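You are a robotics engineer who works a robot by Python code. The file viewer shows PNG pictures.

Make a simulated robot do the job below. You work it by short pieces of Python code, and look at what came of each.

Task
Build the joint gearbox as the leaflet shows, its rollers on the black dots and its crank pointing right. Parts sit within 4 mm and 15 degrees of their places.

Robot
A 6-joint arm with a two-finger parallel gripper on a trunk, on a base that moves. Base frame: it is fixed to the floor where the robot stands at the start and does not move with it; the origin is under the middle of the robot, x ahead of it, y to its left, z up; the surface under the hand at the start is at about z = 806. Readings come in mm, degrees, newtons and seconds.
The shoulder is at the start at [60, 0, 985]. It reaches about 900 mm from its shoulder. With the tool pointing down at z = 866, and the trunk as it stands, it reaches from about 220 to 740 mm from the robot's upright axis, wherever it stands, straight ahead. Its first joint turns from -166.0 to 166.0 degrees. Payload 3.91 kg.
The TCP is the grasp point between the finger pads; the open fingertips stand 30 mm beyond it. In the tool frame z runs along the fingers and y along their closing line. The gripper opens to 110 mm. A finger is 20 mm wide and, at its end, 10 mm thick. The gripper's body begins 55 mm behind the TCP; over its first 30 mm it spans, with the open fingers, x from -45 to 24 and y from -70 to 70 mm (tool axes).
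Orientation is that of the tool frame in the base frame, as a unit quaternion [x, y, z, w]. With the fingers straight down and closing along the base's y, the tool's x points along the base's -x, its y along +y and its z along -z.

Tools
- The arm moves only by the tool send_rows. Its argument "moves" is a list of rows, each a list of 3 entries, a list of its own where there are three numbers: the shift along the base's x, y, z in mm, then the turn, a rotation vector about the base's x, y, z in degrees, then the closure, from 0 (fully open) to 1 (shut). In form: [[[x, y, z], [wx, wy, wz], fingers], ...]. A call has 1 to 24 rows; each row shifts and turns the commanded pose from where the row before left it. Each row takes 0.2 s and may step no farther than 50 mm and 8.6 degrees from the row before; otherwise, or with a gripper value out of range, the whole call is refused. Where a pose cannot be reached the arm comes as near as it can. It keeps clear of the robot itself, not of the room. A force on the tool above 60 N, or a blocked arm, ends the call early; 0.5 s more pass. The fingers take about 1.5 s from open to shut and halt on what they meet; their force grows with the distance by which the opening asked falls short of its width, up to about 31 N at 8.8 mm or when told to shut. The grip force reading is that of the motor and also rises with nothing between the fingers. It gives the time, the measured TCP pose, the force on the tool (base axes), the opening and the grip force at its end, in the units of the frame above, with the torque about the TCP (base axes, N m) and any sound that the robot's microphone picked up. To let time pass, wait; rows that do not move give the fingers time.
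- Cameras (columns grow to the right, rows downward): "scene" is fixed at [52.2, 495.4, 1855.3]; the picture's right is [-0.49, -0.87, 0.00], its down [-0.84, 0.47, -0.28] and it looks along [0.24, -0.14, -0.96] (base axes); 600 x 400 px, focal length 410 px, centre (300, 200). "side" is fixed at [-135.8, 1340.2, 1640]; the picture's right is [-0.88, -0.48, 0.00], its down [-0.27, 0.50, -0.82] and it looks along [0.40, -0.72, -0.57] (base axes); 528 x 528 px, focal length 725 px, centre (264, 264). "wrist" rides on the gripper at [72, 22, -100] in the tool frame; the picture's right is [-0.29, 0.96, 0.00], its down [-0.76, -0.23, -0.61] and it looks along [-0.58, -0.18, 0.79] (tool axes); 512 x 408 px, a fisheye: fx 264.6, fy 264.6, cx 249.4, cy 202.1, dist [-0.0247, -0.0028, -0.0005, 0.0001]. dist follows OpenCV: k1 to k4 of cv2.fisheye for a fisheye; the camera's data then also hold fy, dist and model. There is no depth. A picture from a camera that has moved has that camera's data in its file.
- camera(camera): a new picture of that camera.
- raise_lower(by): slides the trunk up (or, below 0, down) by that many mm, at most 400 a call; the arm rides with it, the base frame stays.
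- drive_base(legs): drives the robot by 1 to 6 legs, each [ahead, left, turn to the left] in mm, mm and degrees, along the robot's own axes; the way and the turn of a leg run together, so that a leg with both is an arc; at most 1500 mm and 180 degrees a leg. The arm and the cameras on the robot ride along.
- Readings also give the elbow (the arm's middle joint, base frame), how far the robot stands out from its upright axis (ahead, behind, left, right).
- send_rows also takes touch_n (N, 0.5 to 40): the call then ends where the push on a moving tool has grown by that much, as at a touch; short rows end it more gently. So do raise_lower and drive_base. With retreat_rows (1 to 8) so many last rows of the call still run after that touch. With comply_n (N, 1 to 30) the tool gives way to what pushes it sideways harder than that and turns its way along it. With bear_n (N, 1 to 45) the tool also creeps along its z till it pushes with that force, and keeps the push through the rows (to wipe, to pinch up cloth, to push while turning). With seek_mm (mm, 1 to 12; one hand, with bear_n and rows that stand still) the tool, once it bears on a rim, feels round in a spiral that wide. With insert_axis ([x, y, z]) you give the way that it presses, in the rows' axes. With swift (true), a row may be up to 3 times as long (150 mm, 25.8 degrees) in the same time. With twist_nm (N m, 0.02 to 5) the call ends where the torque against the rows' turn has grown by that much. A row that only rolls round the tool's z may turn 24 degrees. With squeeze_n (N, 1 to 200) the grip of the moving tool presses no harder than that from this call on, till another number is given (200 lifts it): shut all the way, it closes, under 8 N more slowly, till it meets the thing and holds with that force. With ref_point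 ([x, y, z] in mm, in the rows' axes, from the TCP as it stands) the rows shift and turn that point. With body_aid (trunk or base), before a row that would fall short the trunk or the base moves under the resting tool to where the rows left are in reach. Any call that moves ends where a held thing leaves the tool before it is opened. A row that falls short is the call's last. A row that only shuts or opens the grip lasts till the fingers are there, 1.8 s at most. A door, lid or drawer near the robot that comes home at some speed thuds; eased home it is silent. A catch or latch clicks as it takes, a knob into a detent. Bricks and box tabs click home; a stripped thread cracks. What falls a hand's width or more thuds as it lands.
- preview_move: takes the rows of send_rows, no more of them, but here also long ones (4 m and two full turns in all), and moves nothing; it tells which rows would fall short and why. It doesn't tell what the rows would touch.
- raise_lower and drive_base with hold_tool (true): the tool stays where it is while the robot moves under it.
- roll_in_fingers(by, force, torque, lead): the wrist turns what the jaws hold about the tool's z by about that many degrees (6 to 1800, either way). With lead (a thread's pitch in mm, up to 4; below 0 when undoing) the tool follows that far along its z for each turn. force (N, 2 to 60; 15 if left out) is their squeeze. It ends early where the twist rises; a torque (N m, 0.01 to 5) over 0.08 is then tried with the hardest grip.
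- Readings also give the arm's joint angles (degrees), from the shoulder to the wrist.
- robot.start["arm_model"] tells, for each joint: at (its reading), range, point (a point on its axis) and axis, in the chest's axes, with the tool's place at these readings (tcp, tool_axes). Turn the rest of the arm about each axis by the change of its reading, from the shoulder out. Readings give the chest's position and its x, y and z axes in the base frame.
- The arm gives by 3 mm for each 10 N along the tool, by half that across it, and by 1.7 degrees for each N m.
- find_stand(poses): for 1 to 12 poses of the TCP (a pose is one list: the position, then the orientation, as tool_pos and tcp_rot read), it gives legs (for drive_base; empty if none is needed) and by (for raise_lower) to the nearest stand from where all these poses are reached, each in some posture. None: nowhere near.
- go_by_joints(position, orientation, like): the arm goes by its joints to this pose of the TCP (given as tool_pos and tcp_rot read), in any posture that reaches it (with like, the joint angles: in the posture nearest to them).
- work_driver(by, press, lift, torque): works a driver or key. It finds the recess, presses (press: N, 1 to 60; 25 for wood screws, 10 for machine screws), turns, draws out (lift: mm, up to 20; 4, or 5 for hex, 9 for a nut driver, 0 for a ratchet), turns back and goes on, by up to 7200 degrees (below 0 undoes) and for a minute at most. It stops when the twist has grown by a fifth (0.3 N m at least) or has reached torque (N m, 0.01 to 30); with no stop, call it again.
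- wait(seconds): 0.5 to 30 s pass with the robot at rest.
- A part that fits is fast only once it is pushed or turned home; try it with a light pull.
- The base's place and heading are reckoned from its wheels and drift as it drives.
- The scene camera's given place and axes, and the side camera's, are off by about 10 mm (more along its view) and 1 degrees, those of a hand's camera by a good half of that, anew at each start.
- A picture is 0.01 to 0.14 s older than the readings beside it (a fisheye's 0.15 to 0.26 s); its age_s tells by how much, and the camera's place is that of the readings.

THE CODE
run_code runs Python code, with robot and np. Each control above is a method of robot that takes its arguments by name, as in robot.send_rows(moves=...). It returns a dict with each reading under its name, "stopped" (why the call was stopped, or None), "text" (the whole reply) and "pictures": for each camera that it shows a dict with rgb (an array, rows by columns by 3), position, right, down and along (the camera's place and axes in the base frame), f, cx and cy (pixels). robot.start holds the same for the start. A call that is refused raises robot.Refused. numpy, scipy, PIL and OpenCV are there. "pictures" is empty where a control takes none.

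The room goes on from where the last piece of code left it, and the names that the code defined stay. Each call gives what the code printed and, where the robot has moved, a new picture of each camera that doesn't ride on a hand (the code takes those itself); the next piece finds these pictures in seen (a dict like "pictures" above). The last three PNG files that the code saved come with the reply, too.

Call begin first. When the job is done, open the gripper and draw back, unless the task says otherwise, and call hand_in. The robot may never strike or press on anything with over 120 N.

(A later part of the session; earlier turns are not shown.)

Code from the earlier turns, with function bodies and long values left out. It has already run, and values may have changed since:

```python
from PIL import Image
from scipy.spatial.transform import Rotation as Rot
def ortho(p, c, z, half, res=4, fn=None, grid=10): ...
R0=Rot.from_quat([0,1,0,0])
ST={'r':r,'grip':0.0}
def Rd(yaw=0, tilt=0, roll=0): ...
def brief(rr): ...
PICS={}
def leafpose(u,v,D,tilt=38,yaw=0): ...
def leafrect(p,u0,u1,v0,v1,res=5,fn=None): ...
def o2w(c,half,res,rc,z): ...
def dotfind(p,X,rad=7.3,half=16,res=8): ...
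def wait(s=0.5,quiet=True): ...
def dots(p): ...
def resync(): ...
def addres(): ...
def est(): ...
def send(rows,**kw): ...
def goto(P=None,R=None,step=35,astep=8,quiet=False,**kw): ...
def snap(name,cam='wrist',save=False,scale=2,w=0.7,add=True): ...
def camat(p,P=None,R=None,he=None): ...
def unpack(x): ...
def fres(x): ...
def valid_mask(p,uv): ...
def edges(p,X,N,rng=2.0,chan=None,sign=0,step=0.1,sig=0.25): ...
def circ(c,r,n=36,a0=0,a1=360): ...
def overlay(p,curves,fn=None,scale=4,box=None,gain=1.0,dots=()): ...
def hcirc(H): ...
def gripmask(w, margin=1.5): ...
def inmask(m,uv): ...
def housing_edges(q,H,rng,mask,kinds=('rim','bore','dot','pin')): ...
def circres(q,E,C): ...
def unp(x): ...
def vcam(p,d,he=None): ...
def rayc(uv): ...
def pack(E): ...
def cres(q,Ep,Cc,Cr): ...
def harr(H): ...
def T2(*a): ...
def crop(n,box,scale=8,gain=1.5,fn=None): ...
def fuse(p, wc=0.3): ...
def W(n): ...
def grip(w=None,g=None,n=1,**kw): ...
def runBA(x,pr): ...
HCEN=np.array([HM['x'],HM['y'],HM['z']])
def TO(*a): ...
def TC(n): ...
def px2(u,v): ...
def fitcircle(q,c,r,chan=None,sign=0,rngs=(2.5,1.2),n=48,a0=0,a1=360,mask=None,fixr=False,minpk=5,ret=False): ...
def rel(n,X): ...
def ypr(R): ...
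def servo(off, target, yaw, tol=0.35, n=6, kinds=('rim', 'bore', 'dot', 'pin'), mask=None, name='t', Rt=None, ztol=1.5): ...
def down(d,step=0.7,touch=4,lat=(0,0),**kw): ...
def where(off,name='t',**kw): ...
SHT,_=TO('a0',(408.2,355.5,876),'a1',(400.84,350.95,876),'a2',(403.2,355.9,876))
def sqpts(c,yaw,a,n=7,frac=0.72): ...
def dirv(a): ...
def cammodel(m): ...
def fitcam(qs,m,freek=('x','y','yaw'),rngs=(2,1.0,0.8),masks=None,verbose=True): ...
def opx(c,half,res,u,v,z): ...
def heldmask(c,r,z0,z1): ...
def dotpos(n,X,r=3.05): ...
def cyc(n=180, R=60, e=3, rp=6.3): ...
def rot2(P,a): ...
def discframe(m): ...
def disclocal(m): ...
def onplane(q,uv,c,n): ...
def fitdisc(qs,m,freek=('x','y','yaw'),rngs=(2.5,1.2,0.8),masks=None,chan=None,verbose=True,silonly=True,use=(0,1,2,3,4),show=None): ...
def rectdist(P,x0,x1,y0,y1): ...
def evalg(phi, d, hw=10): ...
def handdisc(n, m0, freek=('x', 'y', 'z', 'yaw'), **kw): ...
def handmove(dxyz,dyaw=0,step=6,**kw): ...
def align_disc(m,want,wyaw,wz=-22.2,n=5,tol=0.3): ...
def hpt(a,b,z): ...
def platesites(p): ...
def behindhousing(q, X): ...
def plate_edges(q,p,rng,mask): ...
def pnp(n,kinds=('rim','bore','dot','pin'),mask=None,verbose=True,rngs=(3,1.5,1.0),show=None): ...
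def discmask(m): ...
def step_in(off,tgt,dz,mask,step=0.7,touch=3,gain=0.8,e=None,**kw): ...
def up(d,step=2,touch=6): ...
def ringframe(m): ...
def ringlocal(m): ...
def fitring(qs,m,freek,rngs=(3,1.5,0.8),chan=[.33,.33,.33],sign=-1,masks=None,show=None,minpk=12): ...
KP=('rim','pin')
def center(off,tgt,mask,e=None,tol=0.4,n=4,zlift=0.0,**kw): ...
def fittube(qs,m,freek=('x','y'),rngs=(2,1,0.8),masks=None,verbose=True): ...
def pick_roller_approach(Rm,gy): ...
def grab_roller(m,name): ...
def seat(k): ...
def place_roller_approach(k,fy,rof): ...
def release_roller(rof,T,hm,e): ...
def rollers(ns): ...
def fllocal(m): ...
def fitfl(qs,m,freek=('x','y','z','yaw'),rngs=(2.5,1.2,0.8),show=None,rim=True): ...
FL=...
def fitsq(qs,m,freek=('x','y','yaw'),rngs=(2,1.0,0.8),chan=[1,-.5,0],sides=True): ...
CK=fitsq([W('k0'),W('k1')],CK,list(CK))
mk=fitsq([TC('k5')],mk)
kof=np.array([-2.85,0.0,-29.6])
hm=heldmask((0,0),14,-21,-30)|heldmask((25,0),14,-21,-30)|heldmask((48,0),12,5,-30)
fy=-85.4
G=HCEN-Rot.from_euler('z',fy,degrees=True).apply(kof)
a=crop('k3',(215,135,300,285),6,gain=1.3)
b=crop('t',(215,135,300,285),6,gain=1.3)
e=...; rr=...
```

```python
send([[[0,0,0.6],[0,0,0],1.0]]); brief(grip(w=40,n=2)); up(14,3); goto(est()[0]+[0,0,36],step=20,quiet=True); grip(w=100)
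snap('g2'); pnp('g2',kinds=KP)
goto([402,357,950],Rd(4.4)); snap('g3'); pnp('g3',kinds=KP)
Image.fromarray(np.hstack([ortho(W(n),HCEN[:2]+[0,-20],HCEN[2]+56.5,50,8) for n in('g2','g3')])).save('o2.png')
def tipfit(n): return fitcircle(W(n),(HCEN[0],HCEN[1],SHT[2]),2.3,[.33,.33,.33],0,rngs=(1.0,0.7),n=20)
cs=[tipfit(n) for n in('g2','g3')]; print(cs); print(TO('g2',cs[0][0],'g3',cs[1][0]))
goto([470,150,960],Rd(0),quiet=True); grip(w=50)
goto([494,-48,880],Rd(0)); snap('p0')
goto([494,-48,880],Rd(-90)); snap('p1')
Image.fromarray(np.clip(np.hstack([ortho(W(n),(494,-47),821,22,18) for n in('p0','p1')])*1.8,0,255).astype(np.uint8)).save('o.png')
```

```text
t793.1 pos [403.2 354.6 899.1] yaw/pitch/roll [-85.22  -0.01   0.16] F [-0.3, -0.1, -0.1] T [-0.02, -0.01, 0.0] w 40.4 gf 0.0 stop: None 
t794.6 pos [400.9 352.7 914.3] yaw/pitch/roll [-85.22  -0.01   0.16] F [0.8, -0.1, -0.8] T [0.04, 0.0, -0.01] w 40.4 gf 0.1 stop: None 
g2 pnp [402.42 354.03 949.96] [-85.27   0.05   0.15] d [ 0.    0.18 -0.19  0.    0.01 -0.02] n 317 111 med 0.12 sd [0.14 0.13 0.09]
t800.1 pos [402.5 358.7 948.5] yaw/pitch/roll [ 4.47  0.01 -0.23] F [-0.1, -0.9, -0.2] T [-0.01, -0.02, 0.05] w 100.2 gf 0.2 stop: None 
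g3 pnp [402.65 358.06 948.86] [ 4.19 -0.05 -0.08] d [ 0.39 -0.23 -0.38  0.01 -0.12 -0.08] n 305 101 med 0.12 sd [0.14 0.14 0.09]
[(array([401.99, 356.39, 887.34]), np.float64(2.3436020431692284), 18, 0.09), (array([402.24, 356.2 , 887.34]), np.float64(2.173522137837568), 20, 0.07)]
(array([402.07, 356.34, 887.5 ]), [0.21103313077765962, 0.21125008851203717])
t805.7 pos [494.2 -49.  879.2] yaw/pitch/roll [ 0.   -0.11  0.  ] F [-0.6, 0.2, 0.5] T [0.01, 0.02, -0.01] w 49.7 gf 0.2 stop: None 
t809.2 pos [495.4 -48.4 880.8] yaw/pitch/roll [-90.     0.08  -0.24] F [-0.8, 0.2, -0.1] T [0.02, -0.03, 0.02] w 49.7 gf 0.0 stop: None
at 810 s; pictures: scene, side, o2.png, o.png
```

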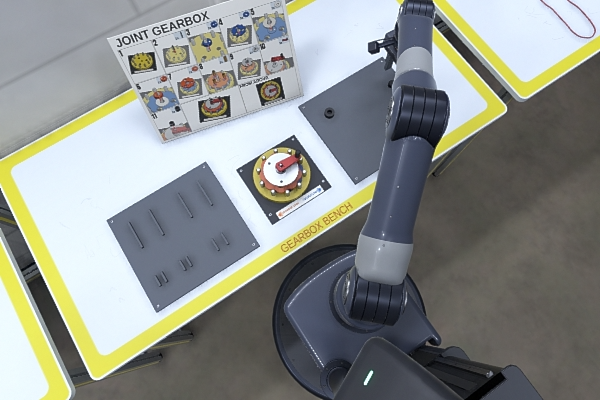

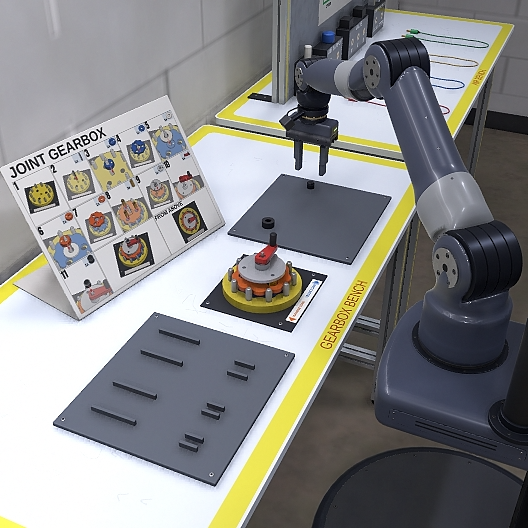

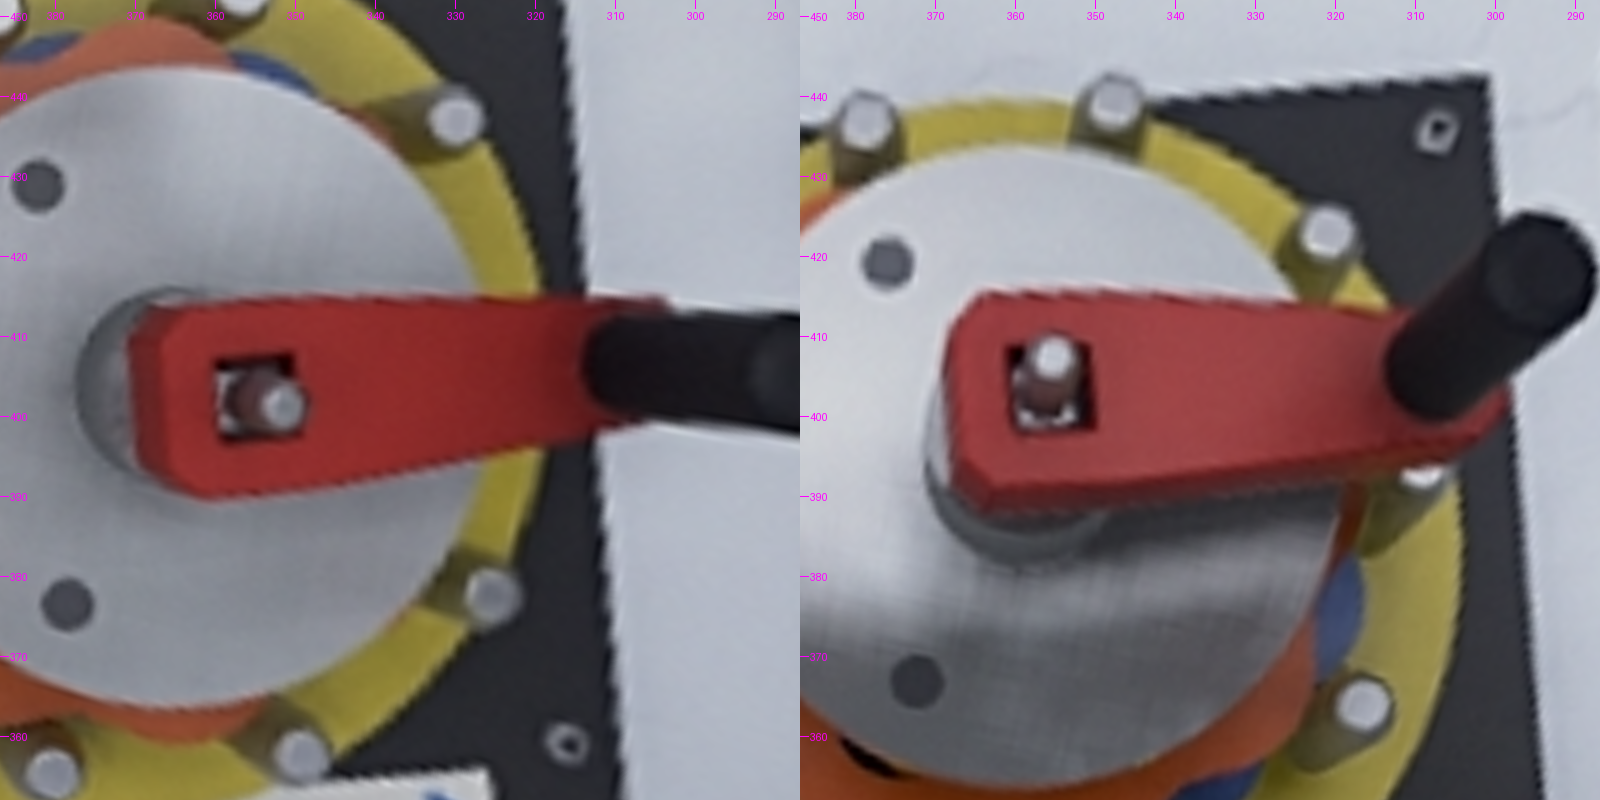

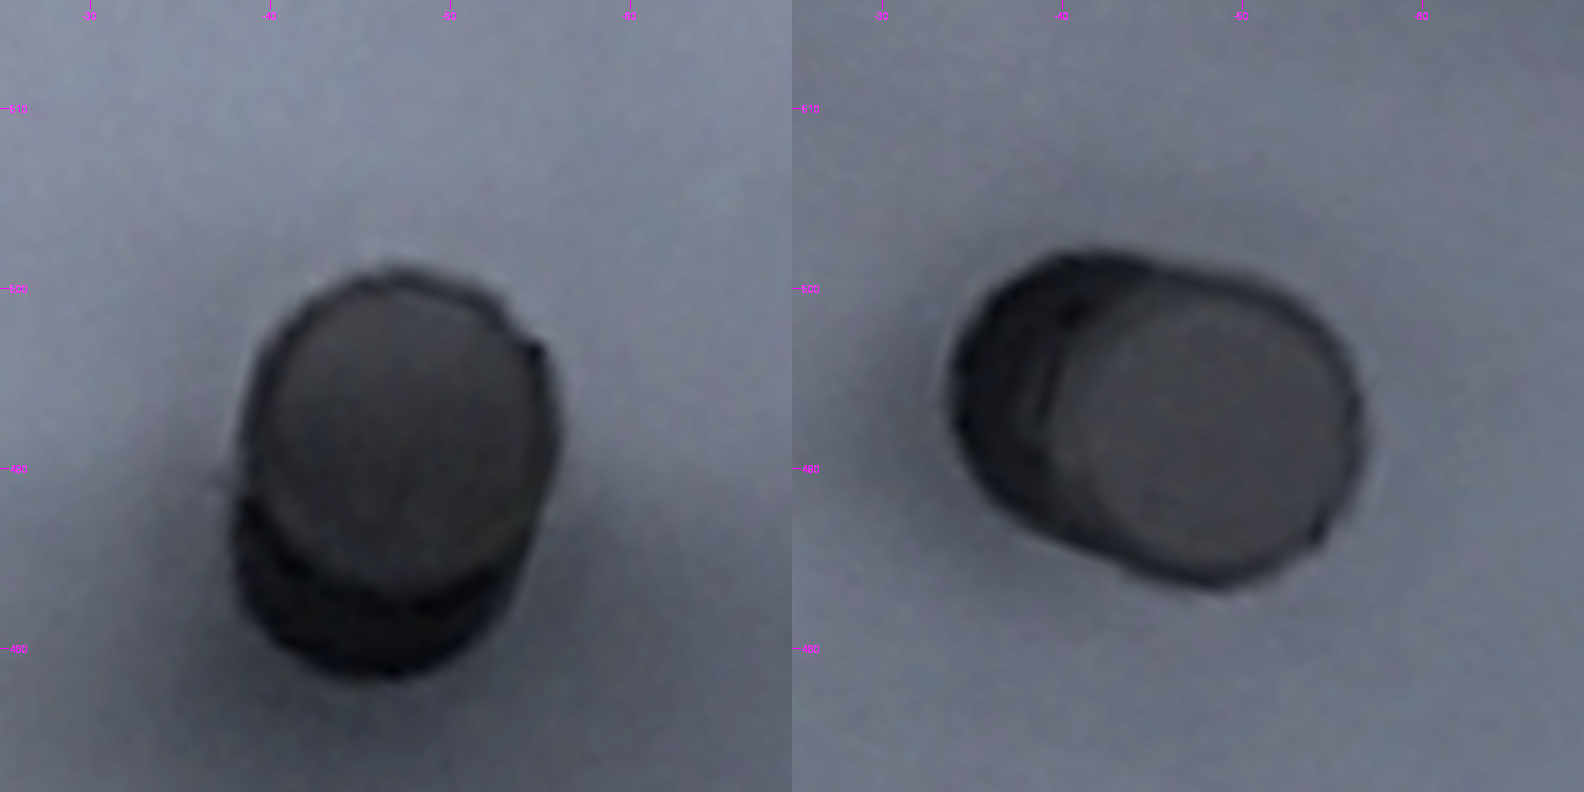

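```python
def capfit(n,c,z,r=8.7,hand=True,fixr=False,show=None):
    q=TC(n) if hand else W(n); a=np.degrees(np.arctan2(q['position'][1]-c[1],q['position'][0]-c[0]))
    cc,r,uv=fitcircle(q,(c[0],c[1],z),r,[.33,.33,.33],1,rngs=(2.2,1.2,0.9),n=36,a0=a-80,a1=a+84,ret=True,minpk=3,fixr=fixr,mask=gripmask(q['w'],0.3))
    print(n,'foot',cc,round(float(r),2),len(uv))
    if show: overlay(q,[circ(cc,r)[0]],show,12,dots=uv,gain=1.8)
    return cc,r
a,ra=capfit('p0',(492.5,-47.5),808,hand=False); b,rb=capfit('p1',(492.5,-47.5),808,hand=False)
CP=(a+b)/2
goto([CP[0],CP[1],870],Rd(-85.5),quiet=True); grip(w=36); goto([CP[0],CP[1],856],Rd(-85.5),step=6); snap('p2')
c=rel('p2',CP); c,r=capfit('p2',c,c[2])
d=(est()[1]*R0.inv()).apply([c[0],c[1],0])
rr=down(-34-c[2],step=1.4,touch=3,lat=d[:2]); snap('t'); c=rel('t',CP); c,r=capfit('t',c,c[2])
d=(est()[1]*R0.inv()).apply([c[0],c[1],0])
rr=down(8,step=0.45,touch=2,lat=d[:2]); snap('p3'); print(ST['r']['mean force'],fuse(PICS['p3'])[0]); c,r=capfit('p3',(0,0),-30,show='o.png')
```

```text
p0 foot [491.86 -47.36 808.  ] 8.86 36
p1 foot [492.13 -47.62 808.  ] 8.83 36
t812.4 pos [492.1 -46.6 853.7] yaw/pitch/roll [-85.46  -0.07  -0.25] F [1.3, -0.1, 0.3] T [0.05, 0.01, 0.02] w 36.1 gf 0.1 stop: None 
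p2 foot [  1.23   0.28 -46.91] 8.94 36
t815.5 pos [492.  -47.8 843.4] yaw/pitch/roll [-85.46  -0.24  -0.09] F [-0.7, -0.6, 0.5] T [-0.04, 0.03, -0.02] w 36.1 gf 0.0 stop: None 
t foot [ -0.61   0.   -35.9 ] 8.95 36
t819.9 pos [490.5 -48.3 838.3] yaw/pitch/roll [-85.46  -0.08  -0.08] F [0.5, -0.4, -0.9] T [0.02, 0.02, 0.02] w 36.1 gf 0.1 stop: stopped in row 16: the force on the tool changed by as much as was asked; the commanded pose now lies on the row's line, as far along as the tool got 
[-0.44, -0.17, -0.17] [492.67 -48.03 838.82]
p3 foot [ -0.73  -0.64 -30.  ] 8.88 36
at 821 s; pictures: scene, side, o.png
```

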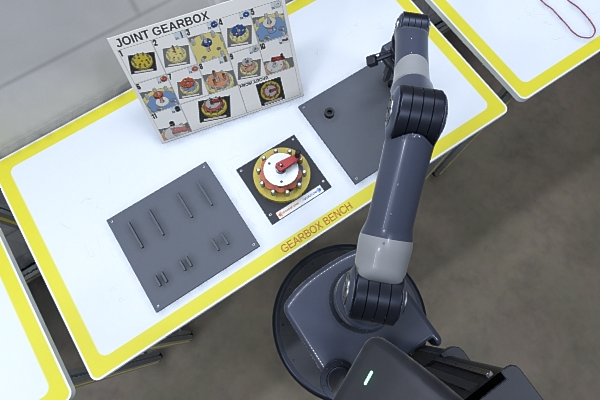

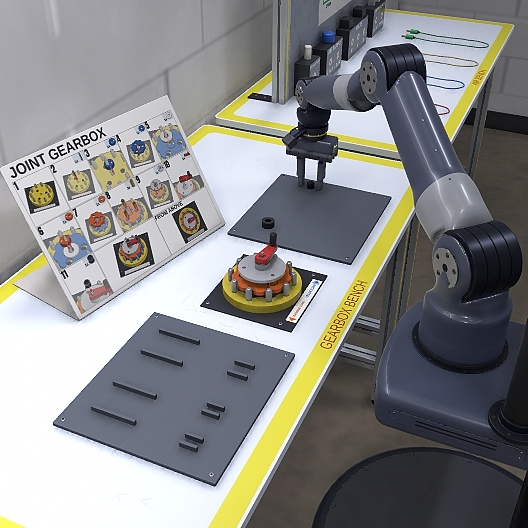

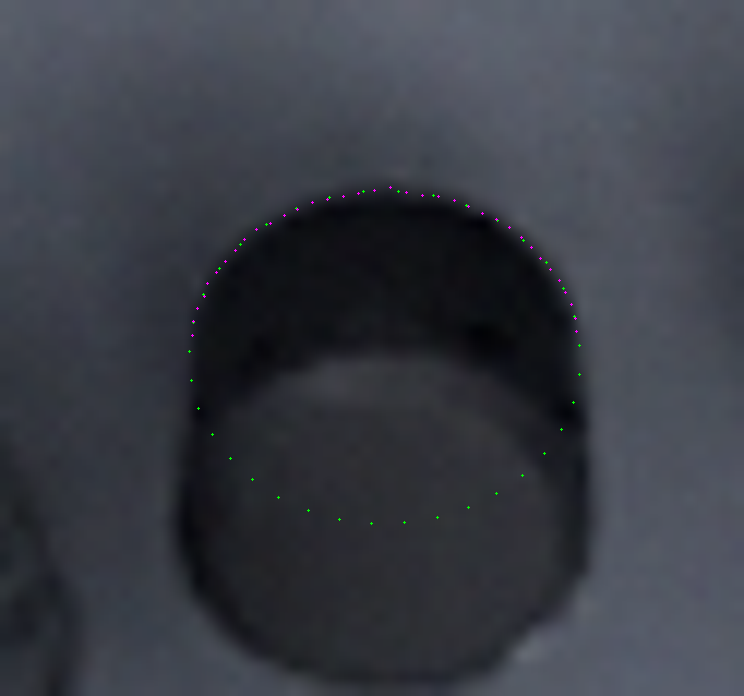

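```python
brief(grip(g=1.0,squeeze_n=6)); brief(grip(g=1.0,squeeze_n=200,n=2)); snap('p4'); print(ST['r']['mean force']); capfit('p4',(-0.5,0),-30.3,r=8.9,fixr=True)
goto(est()[0]+[0,0,10],step=2); goto(est()[0]+[0,0,110],step=20); snap('p5'); c,r=capfit('p5',(-0.5,0),-30.3,r=8.9,fixr=True,show='o.png')
cof=np.array([c[0],0.5*c[1],-30.3]); hm=heldmask((0,0),9,-15,-31)|heldmask((50,0),12,5,-50)
TIP=np.array([402.07,356.34,HCEN[2]]); fy=-85.5
goto([470,150,965],Rd(fy),quiet=True,step=25); goto([402,357,960],Rd(fy),step=25)
servo(cof,TIP+[0,0,71],fy,mask=hm,tol=0.4,kinds=KP,n=6,ztol=1.2)
capfit('t',cof,-30.3,r=8.9,fixr=True); crop('t',(205,120,305,220),9,gain=1.3,fn='o2.png');
```

```text
t822.1 pos [492.5 -48.4 839.1] yaw/pitch/roll [-85.38  -0.08  -0.08] F [0.2, 0.3, 0.4] T [0.01, -0.03, 0.0] w 17.7 gf 7.7 stop: None 
t822.7 pos [492.8 -48.7 839.5] yaw/pitch/roll [-85.38  -0.07  -0.25] F [0.3, 0.4, -0.3] T [-0.02, -0.02, -0.02] w 17.2 gf 30.7 stop: None 
[-0.01, -0.14, 0.07]
p4 foot [ -0.15   0.04 -30.3 ] 8.9 26
t824.9 pos [492.2 -46.9 848.4] yaw/pitch/roll [-85.46  -0.07  -0.25] F [-0.2, -1.0, 0.7] T [0.02, -0.01, -0.01] w 17.2 gf 30.7 stop: None 
t826.5 pos [492.5 -45.7 959.8] yaw/pitch/roll [-85.38  -0.08  -0.08] F [-0.2, -0.1, 0.2] T [-0.02, -0.01, -0.02] w 17.2 gf 31.3 stop: None 
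p5 foot [ -0.09  -0.01 -30.3 ] 8.9 26
t832.1 pos [401.4 356.1 959.3] yaw/pitch/roll [-85.46  -0.24  -0.09] F [0.1, 0.2, 1.1] T [0.04, 0.03, -0.01] w 17.2 gf 31.3 stop: None 
 servo err [ -0.42   0.51 -37.87] rot [ 0.11 -0.06  0.02]
 servo err [ 1.37 -1.67 -0.71] rot [ 0.13 -0.1   0.02]
 servo err [-0.63  1.23  0.73] rot [ 0.13 -0.1   0.02]
 servo err [-0.12 -0.11 -0.14] rot [ 0.08 -0.12  0.  ]
t foot [ -1.35   0.18 -30.3 ] 8.9 15
at 837 s; pictures: scene, side, o.png, o2.png
```

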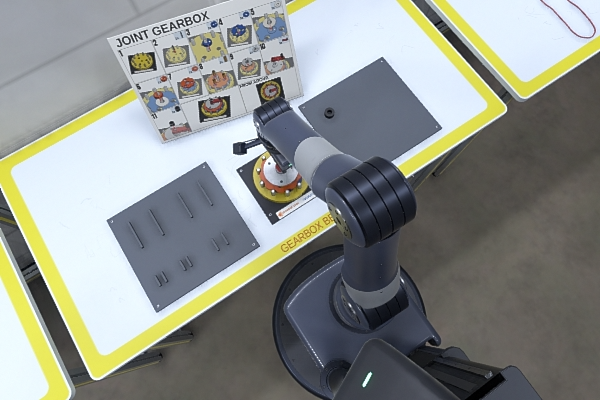

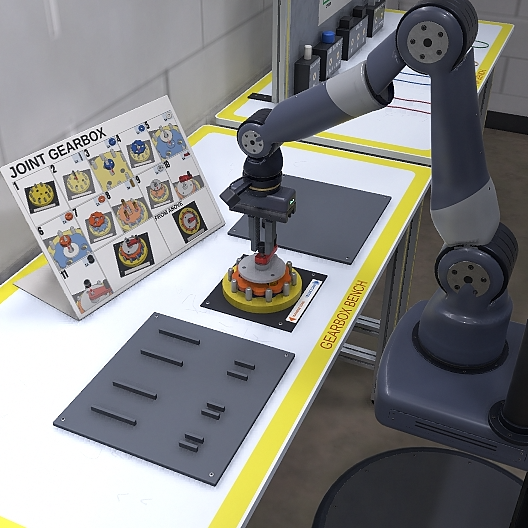

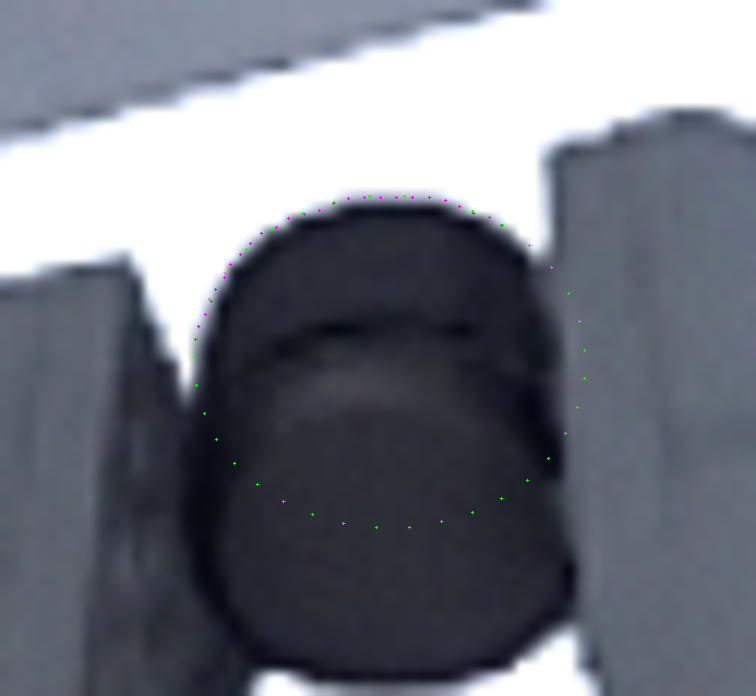

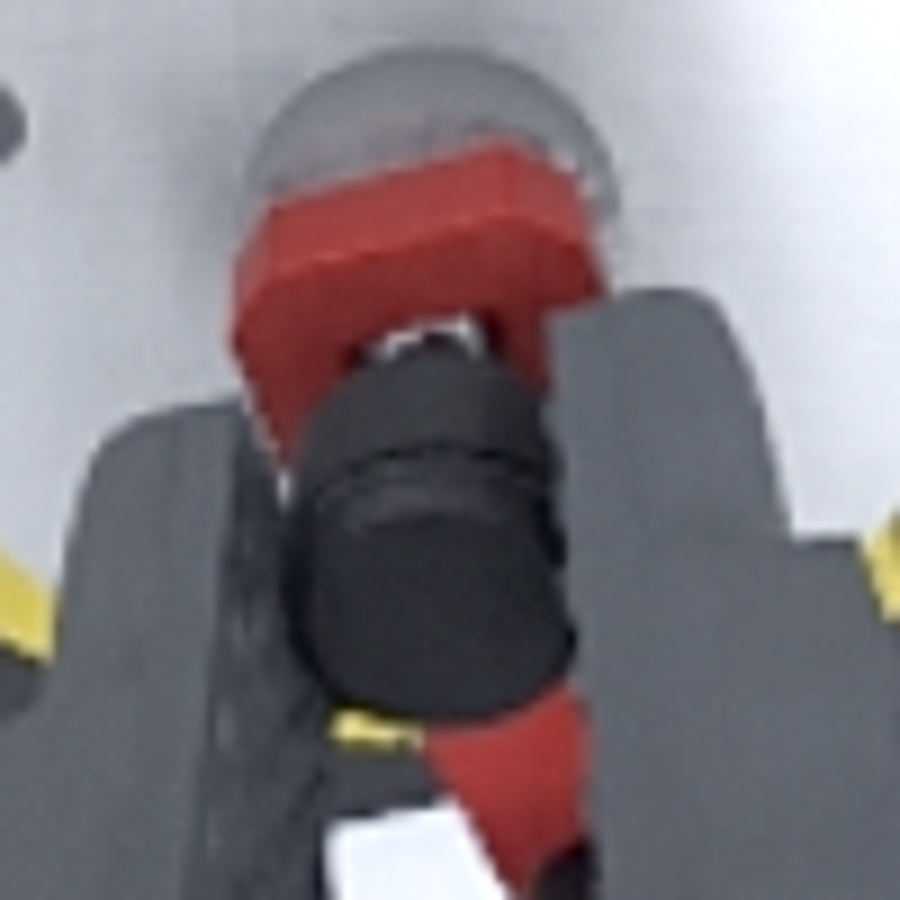

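```python
e=np.array([0.12,0.11,71.1])
rr,e=step_in(cof,TIP,3,hm,e=e,step=0.5,touch=3,kinds=KP)
if not rr['stopped']: rr,e=step_in(cof,TIP,5,hm,e=e,step=0.5,touch=3.5,kinds=KP)
if not rr['stopped']: rr,e=step_in(cof,TIP,e[2]-54,hm,e=e,step=0.5,touch=4,kinds=KP,gain=0.5)
print(rr['text']); crop('t',(205,120,305,220),9,gain=1.3,fn='o2.png');
```

```text
t838.7 pos [401.8 356.2 917.7] yaw/pitch/roll [-85.46  -0.16  -0.17] F [1.0, 0.1, -0.3] T [0.01, 0.0, -0.02] w 17.2 gf 30.9 stop: None 
  point vs housing centre [-0.17 -0.19 67.5 ] ypr [-85.51  -0.13  -0.11] meanF [0.05, 0.2, 0.13] T [0.01, -0.01, 0.04] w 17.2
  err to seat [-0.19  0.34 67.5 ]
t841.6 pos [401.4 355.3 913.6] yaw/pitch/roll [-85.46  -0.16  -0.17] F [0.7, 0.5, -0.8] T [-0.01, 0.01, 0.01] w 17.2 gf 31.2 stop: None 
  point vs housing centre [ 0.34 -0.85 63.09] ypr [-85.51  -0.09  -0.11] meanF [-0.05, 0.16, -0.4] T [-0.01, 0.02, -0.02] w 17.2
  err to seat [ 0.32 -0.31 63.09]
t845.5 pos [401.7 356.6 906.4] yaw/pitch/roll [-85.46  -0.24  -0.09] F [-0.1, -0.2, 1.7] T [0.01, 0.0, -0.01] w 17.2 gf 30.9 stop: stopped in row 13: the force on the tool changed by as much as was asked; the commanded pose now lies on the row's line, as far along as the tool got 
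  point vs housing centre [-0.43 -0.19 57.69] ypr [-85.49  -0.13  -0.13] meanF [-0.07, -0.24, 1.78] T [-0.02, -0.02, -0.04] w 17.2
  err to seat [-0.45  0.34 57.69]
clock: 845.5
tool_pos: [401.7, 356.6, 906.4]
tcp_rot: [0.679, 0.735, -0.002, 0.001]
contact_force: [-0.1, -0.2, 1.7]
torque: [0.01, 0.0, -0.01]
grip_width: 17.2
finger_force: 30.9
joint angles: [1.6, 24.1, 0.0, 100.6, -0.1, 55.4, 88.3]
elbow: [140.5, 342.9, 1329.5]
joints allow a turn about the tool's z of: [80.0, -260.0]
trunk travel left (down, up): [-425.0, 165.0]
robot x, y, heading: [-36.1, 335.3, 4.5]
stands out: [497.0, 296.0, 296.0, 296.0]
chest position: [-38.0, 333.4, 985.9]
chest axes: [[0.997, 0.0774, -0.0005], [-0.0774, 0.997, -0.0004], [0.0005, 0.0005, 1.0]]
stopped in row 13: the force on the tool changed by as much as was asked; the commanded pose now lies on the row's line, as far along as the tool got
at 846 s; pictures: scene, side, o2.png
```

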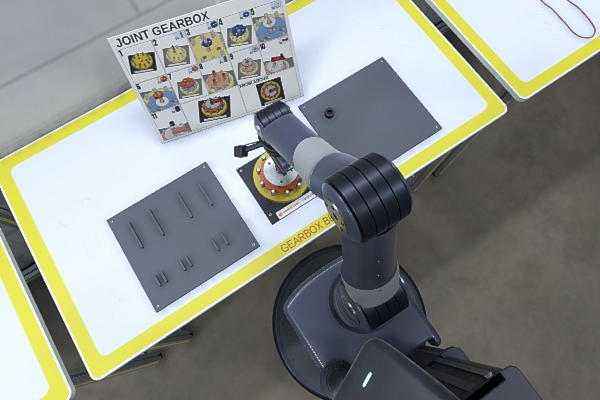

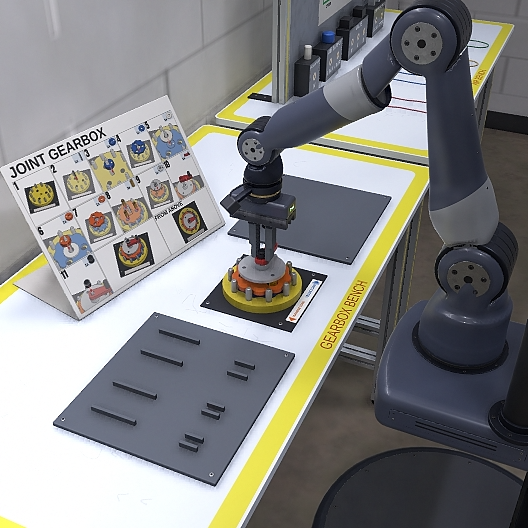

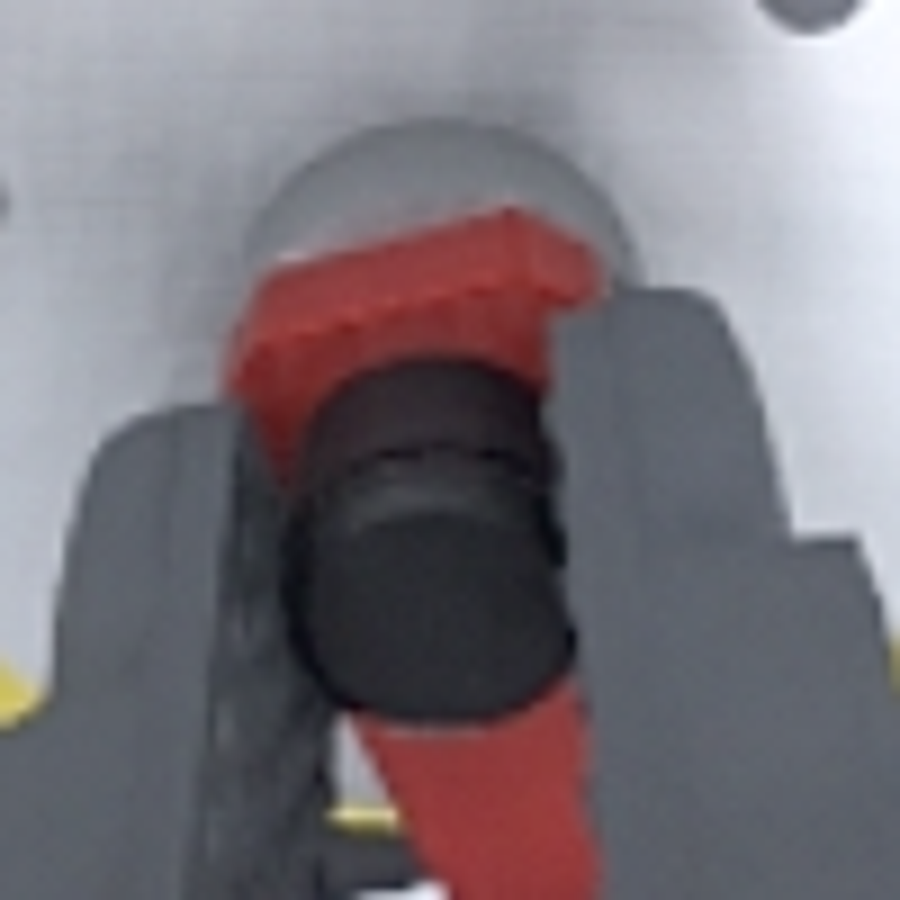

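```python
rr=down(5,step=0.4,touch=9); print(rr['text'].split('\n')[-2:]); e=where(cof,mask=hm,kinds=KP); crop('t',(205,120,305,220),9,gain=1.3,fn='o2.png');
```

```text
t848.4 pos [402.2 357.1 906.6] yaw/pitch/roll [-85.46  -0.16  -0.17] F [-0.5, -0.6, 2.4] T [-0.03, 0.04, 0.01] w 17.2 gf 31.3 stop: stopped in row 9: the force on the tool changed by as much as was asked; the commanded pose now lies on the row's line, as far along as the tool got {'heard': 'snap'}
   >> heard: snap
['heard: snap', "stopped in row 9: the force on the tool changed by as much as was asked; the commanded pose now lies on the row's line, as far along as the tool got"]
  point vs housing centre [-0.32  0.15 57.98] ypr [-85.51  -0.12  -0.03] meanF [0.47, -0.55, 1.24] T [0.01, -0.05, 0.03] w 17.2
at 849 s; pictures: scene, side, o2.png
```

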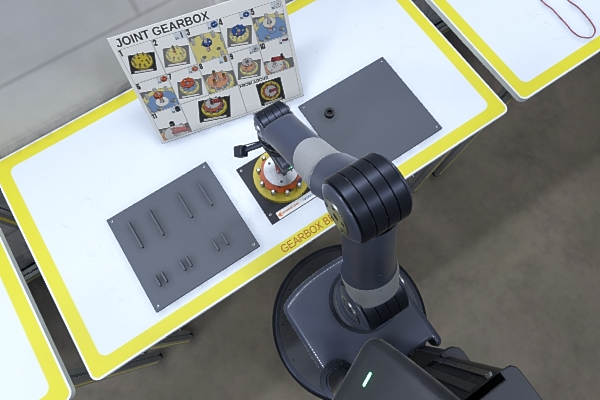

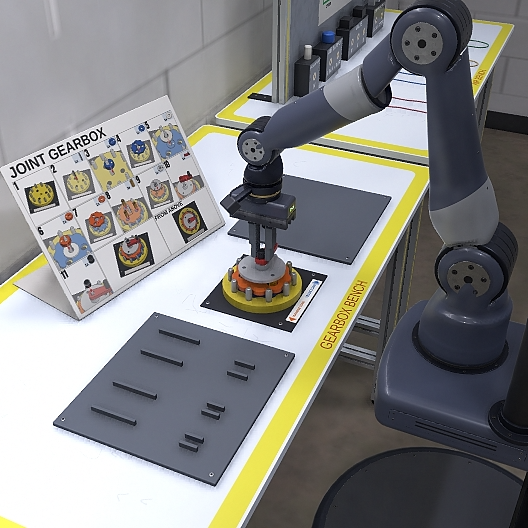

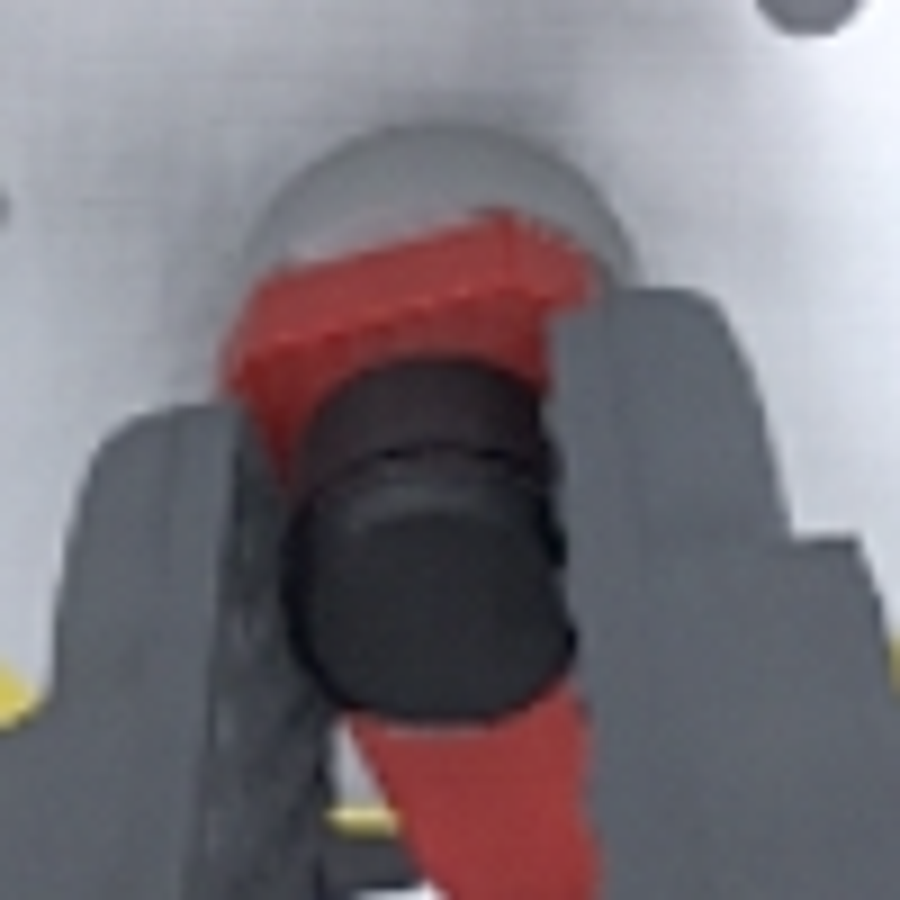

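```python
print(est())
r=send([[[0,0,0.5],[0,0,0],1.0]])
r=grip(w=36,n=2)
r=up(14,3)
r=goto(est()[0]+np.array([0,0,60]),step=20)
print(est())
snap('fin1',save=True)
```

```text
(array([401.9 , 357.05, 906.6 ]), Rotation.from_matrix(array([[-0.08,  1.  , -0.  ],
                            [ 1.  ,  0.08, -0.  ],
                            [-0.  , -0.  , -1.  ]])))
t851.8 pos [401.1 356.1 923.4] yaw/pitch/roll [-85.46  -0.16  -0.01] F [0.2, 1.0, 0.0] T [-0.04, 0.02, 0.0] w 36.1 gf 0.1 stop: None 
t852.9 pos [401.8 357.6 983.6] yaw/pitch/roll [-85.46  -0.16  -0.01] F [0.2, 0.4, 0.2] T [0.02, 0.01, 0.0] w 36.1 gf 0.0 stop: None 
(array([401.9 , 357.05, 981.1 ]), Rotation.from_matrix(array([[-0.08,  1.  , -0.  ],
                            [ 1.  ,  0.08, -0.  ],
                            [-0.  , -0.  , -1.  ]])))
at 854 s; pictures: scene, side, fin1.png
```

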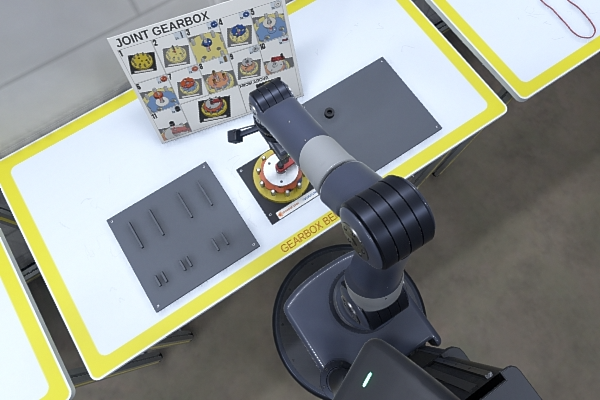

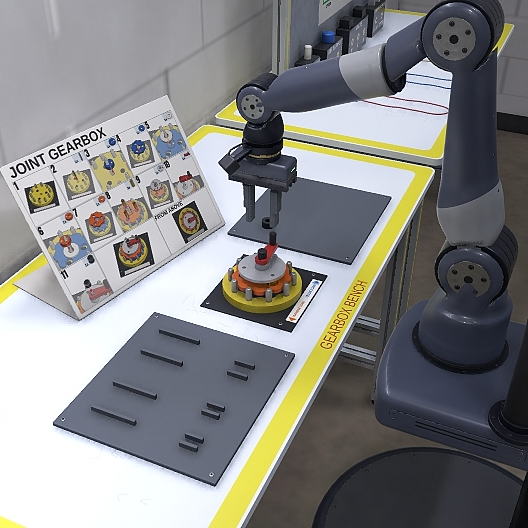

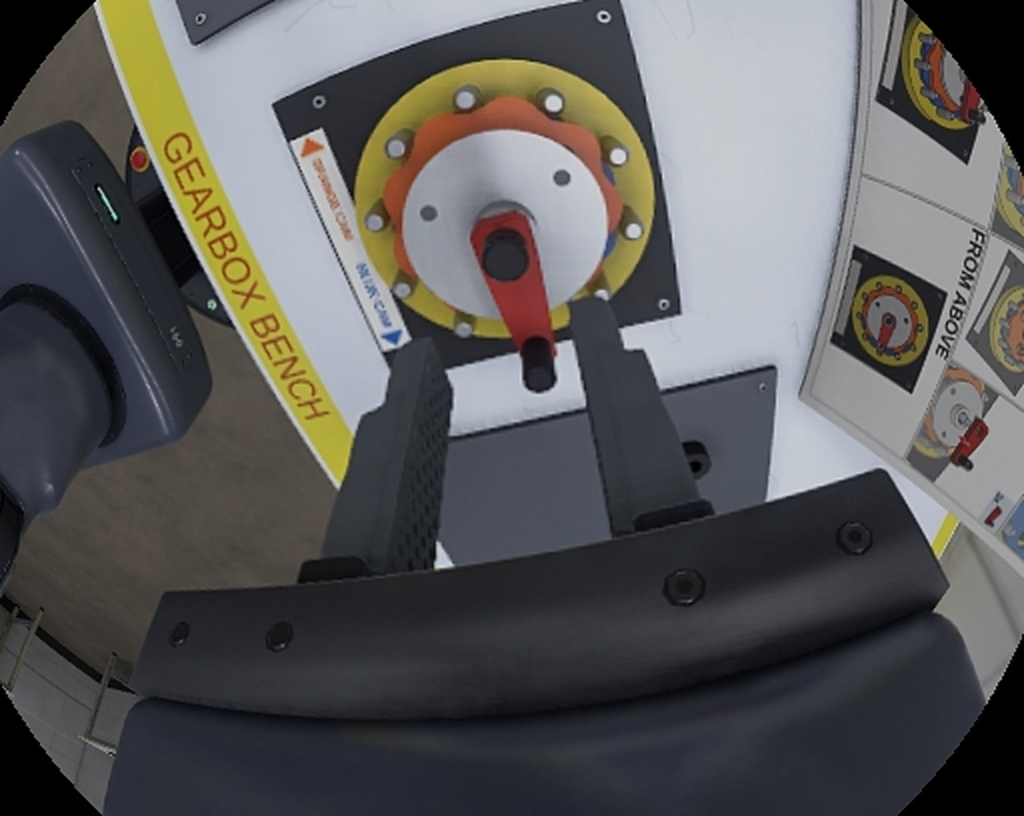

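```python
import inspect
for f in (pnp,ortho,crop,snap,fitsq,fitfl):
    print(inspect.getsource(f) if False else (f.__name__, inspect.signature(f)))
print(pnp('fin1',kinds=KP))
print(CK, FL)
ortho(W('fin1'),HCEN[:2],HCEN[2]+58,90,0.25,'o.png')
```

```text
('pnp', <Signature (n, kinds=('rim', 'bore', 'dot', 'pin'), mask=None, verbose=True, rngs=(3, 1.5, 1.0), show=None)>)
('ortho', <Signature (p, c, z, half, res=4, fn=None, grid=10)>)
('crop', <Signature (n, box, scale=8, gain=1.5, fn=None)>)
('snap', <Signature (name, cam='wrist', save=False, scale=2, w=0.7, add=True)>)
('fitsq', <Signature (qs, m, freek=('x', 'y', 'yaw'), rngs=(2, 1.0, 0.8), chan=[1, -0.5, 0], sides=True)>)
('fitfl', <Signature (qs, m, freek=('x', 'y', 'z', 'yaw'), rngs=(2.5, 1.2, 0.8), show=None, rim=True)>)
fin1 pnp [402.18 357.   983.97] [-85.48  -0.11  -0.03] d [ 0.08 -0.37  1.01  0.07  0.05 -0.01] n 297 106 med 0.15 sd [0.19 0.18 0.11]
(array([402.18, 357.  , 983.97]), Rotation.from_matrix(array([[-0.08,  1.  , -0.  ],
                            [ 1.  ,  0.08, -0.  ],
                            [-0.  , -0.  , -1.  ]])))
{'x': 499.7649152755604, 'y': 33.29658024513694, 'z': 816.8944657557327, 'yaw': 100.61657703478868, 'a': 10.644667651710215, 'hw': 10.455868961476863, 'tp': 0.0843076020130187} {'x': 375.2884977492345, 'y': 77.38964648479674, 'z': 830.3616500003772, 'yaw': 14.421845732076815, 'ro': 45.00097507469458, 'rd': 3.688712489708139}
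at 854 s; pictures: o.png
```

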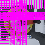

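```python
ortho(W('fin1'),HCEN[:2],HCEN[2]+56,90,5,'o.png')
ortho(W('fin1'),HCEN[:2],HCEN[2]+36,90,5,'o2.png')
print(fitfl([W('fin1')],dict(FL,x=HCEN[0],y=HCEN[1],z=HCEN[2]+36,yaw=FL['yaw']),('x','y','z')))
print(HCEN)
```

```text
{'x': 402.24, 'y': 357.44, 'z': 856.62, 'yaw': 14.42, 'ro': 45.0, 'rd': 3.69} 45 0.117
{'x': 402.2390640918323, 'y': 357.4364068819018, 'z': 856.6169820816531, 'yaw': 14.421845732076815, 'ro': 45.00097507469458, 'rd': 3.688712489708139}
[402.05 356.88 820.32]
at 854 s; pictures: o.png, o2.png
```

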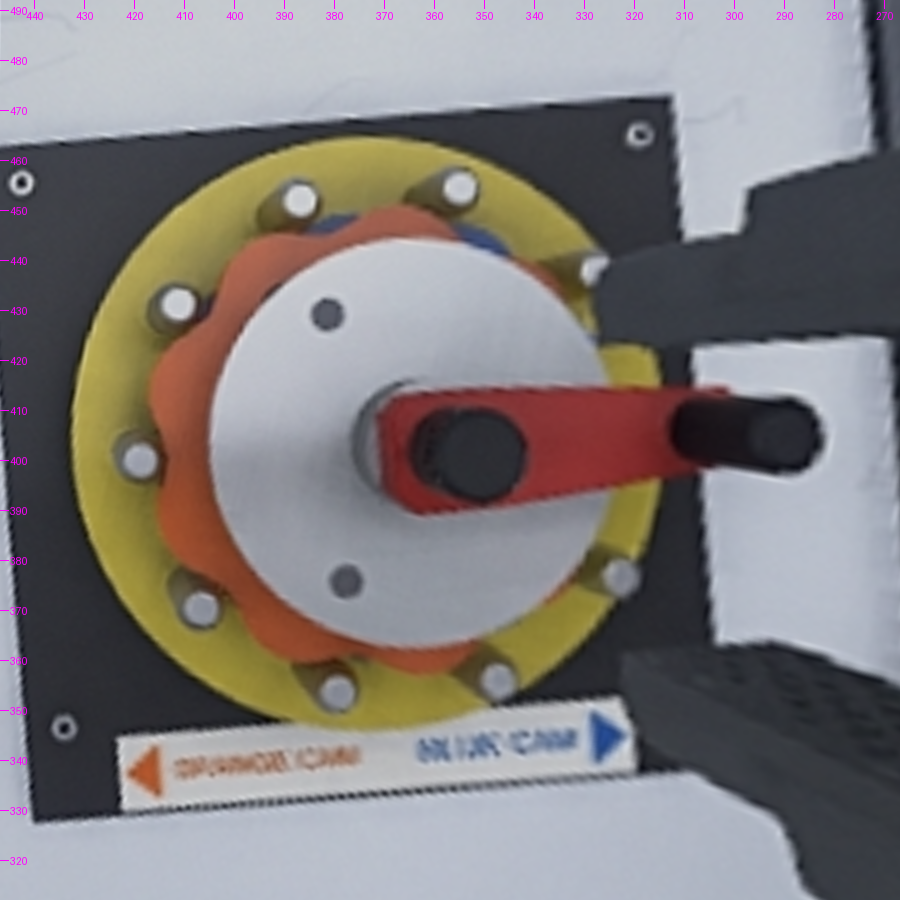

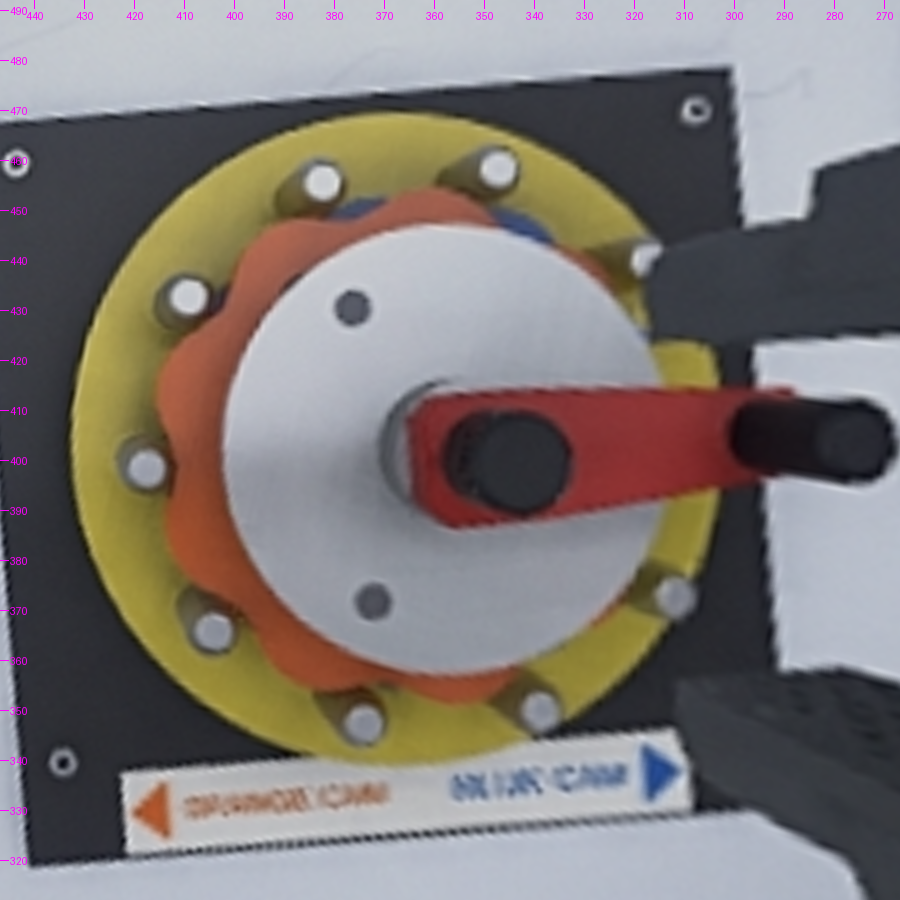

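```python
r=goto(est()[0]+np.array([0,0,30]),step=20)
r=grip(w=110)
r=goto(np.array([300,345,1010.]),Rd(0),step=25)
r=goto(np.array([280,345,930.]),Rd(0),step=20)
wait(0.6)
snap('fin2',save=True)
print(pnp('fin2',kinds=KP))
```

```text
t854.5 pos [ 402.5  357.1 1012.2] yaw/pitch/roll [-85.46  -0.16  -0.01] F [-0.1, 0.2, 0.3] T [0.03, 0.0, -0.02] w 36.1 gf 0.0 stop: None 
t859.1 pos [ 298.2  343.4 1009.4] yaw/pitch/roll [-0.34 -0.   -0.11] F [-0.6, -0.2, -0.6] T [0.02, -0.03, 0.04] w 109.9 gf 0.0 stop: None 
t860.6 pos [278.7 345.1 931.6] yaw/pitch/roll [-0.34 -0.   -0.11] F [0.7, -1.0, 0.2] T [0.01, 0.01, -0.04] w 109.9 gf 0.0 stop: None 
fin2 pnp [278.67 345.14 931.53] [-0.34  0.02 -0.05] d [-0.44  0.45 -0.04  0.01  0.   -0.06] n 160 64 med 0.22 sd [0.16 0.17 0.2 ]
(array([278.67, 345.14, 931.53]), Rotation.from_matrix(array([[-1.  ,  0.01, -0.  ],
                            [ 0.01,  1.  , -0.  ],
                            [ 0.  , -0.  , -1.  ]])))
at 862 s; pictures: scene, side, fin2.png
```

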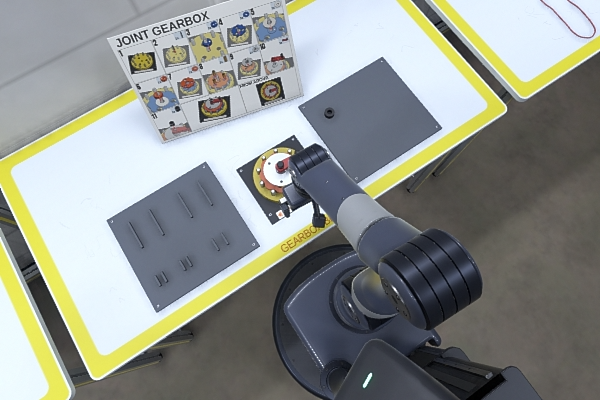

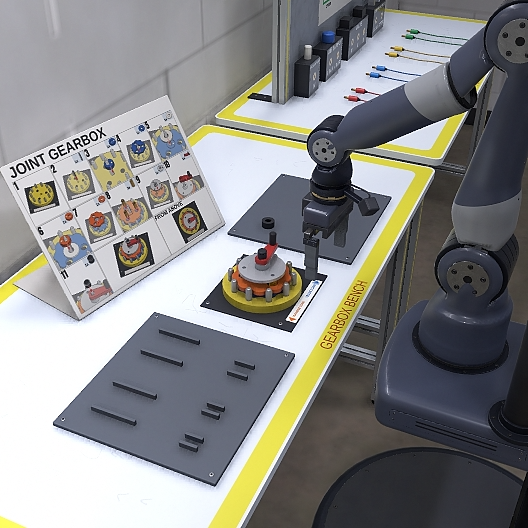

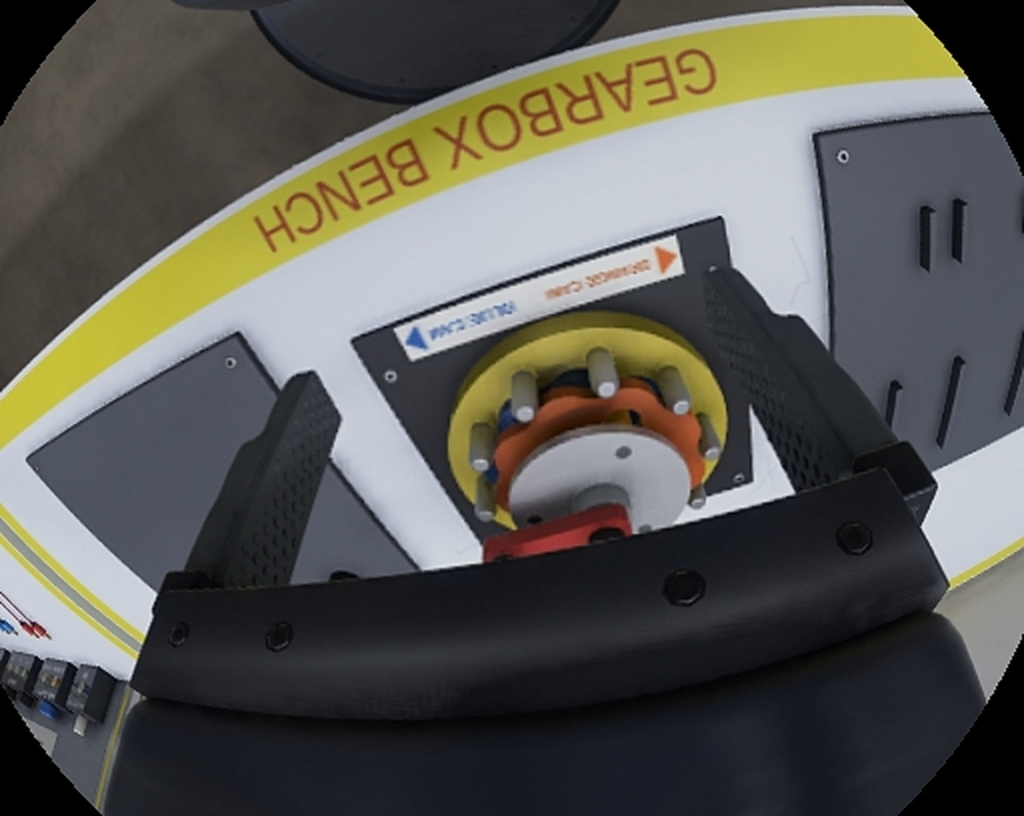

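```python
print(Rd(0,20).as_matrix())
tl=25 if Rd(0,20).as_matrix()[0,2]>0 else -25
r=goto(np.array([300,345,935.]),Rd(0,tl),step=20)
wait(0.6)
snap('fin3',save=True)
print(pnp('fin3',kinds=KP))
```

```text
[[-0.94  0.    0.34]
 [ 0.    1.    0.  ]
 [-0.34  0.   -0.94]]
t863.0 pos [298.5 344.8 934.6] yaw/pitch/roll [ -0.05 -24.6    0.25] F [-0.2, 0.3, -0.3] T [0.01, -0.02, 0.01] w 109.9 gf 0.1 stop: None 
fin3 pnp [299.86 344.81 935.79] [ -0.18 -24.66   0.23] d [ 0.23 -0.08  0.76  0.02 -0.03 -0.09] n 161 75 med 0.19 sd [0.17 0.18 0.14]
(array([299.86, 344.81, 935.79]), Rotation.from_matrix(array([[-0.91,  0.  ,  0.42],
                            [ 0.  ,  1.  ,  0.  ],
                            [-0.42,  0.  , -0.91]])))
at 864 s; pictures: scene, side, fin3.png
```

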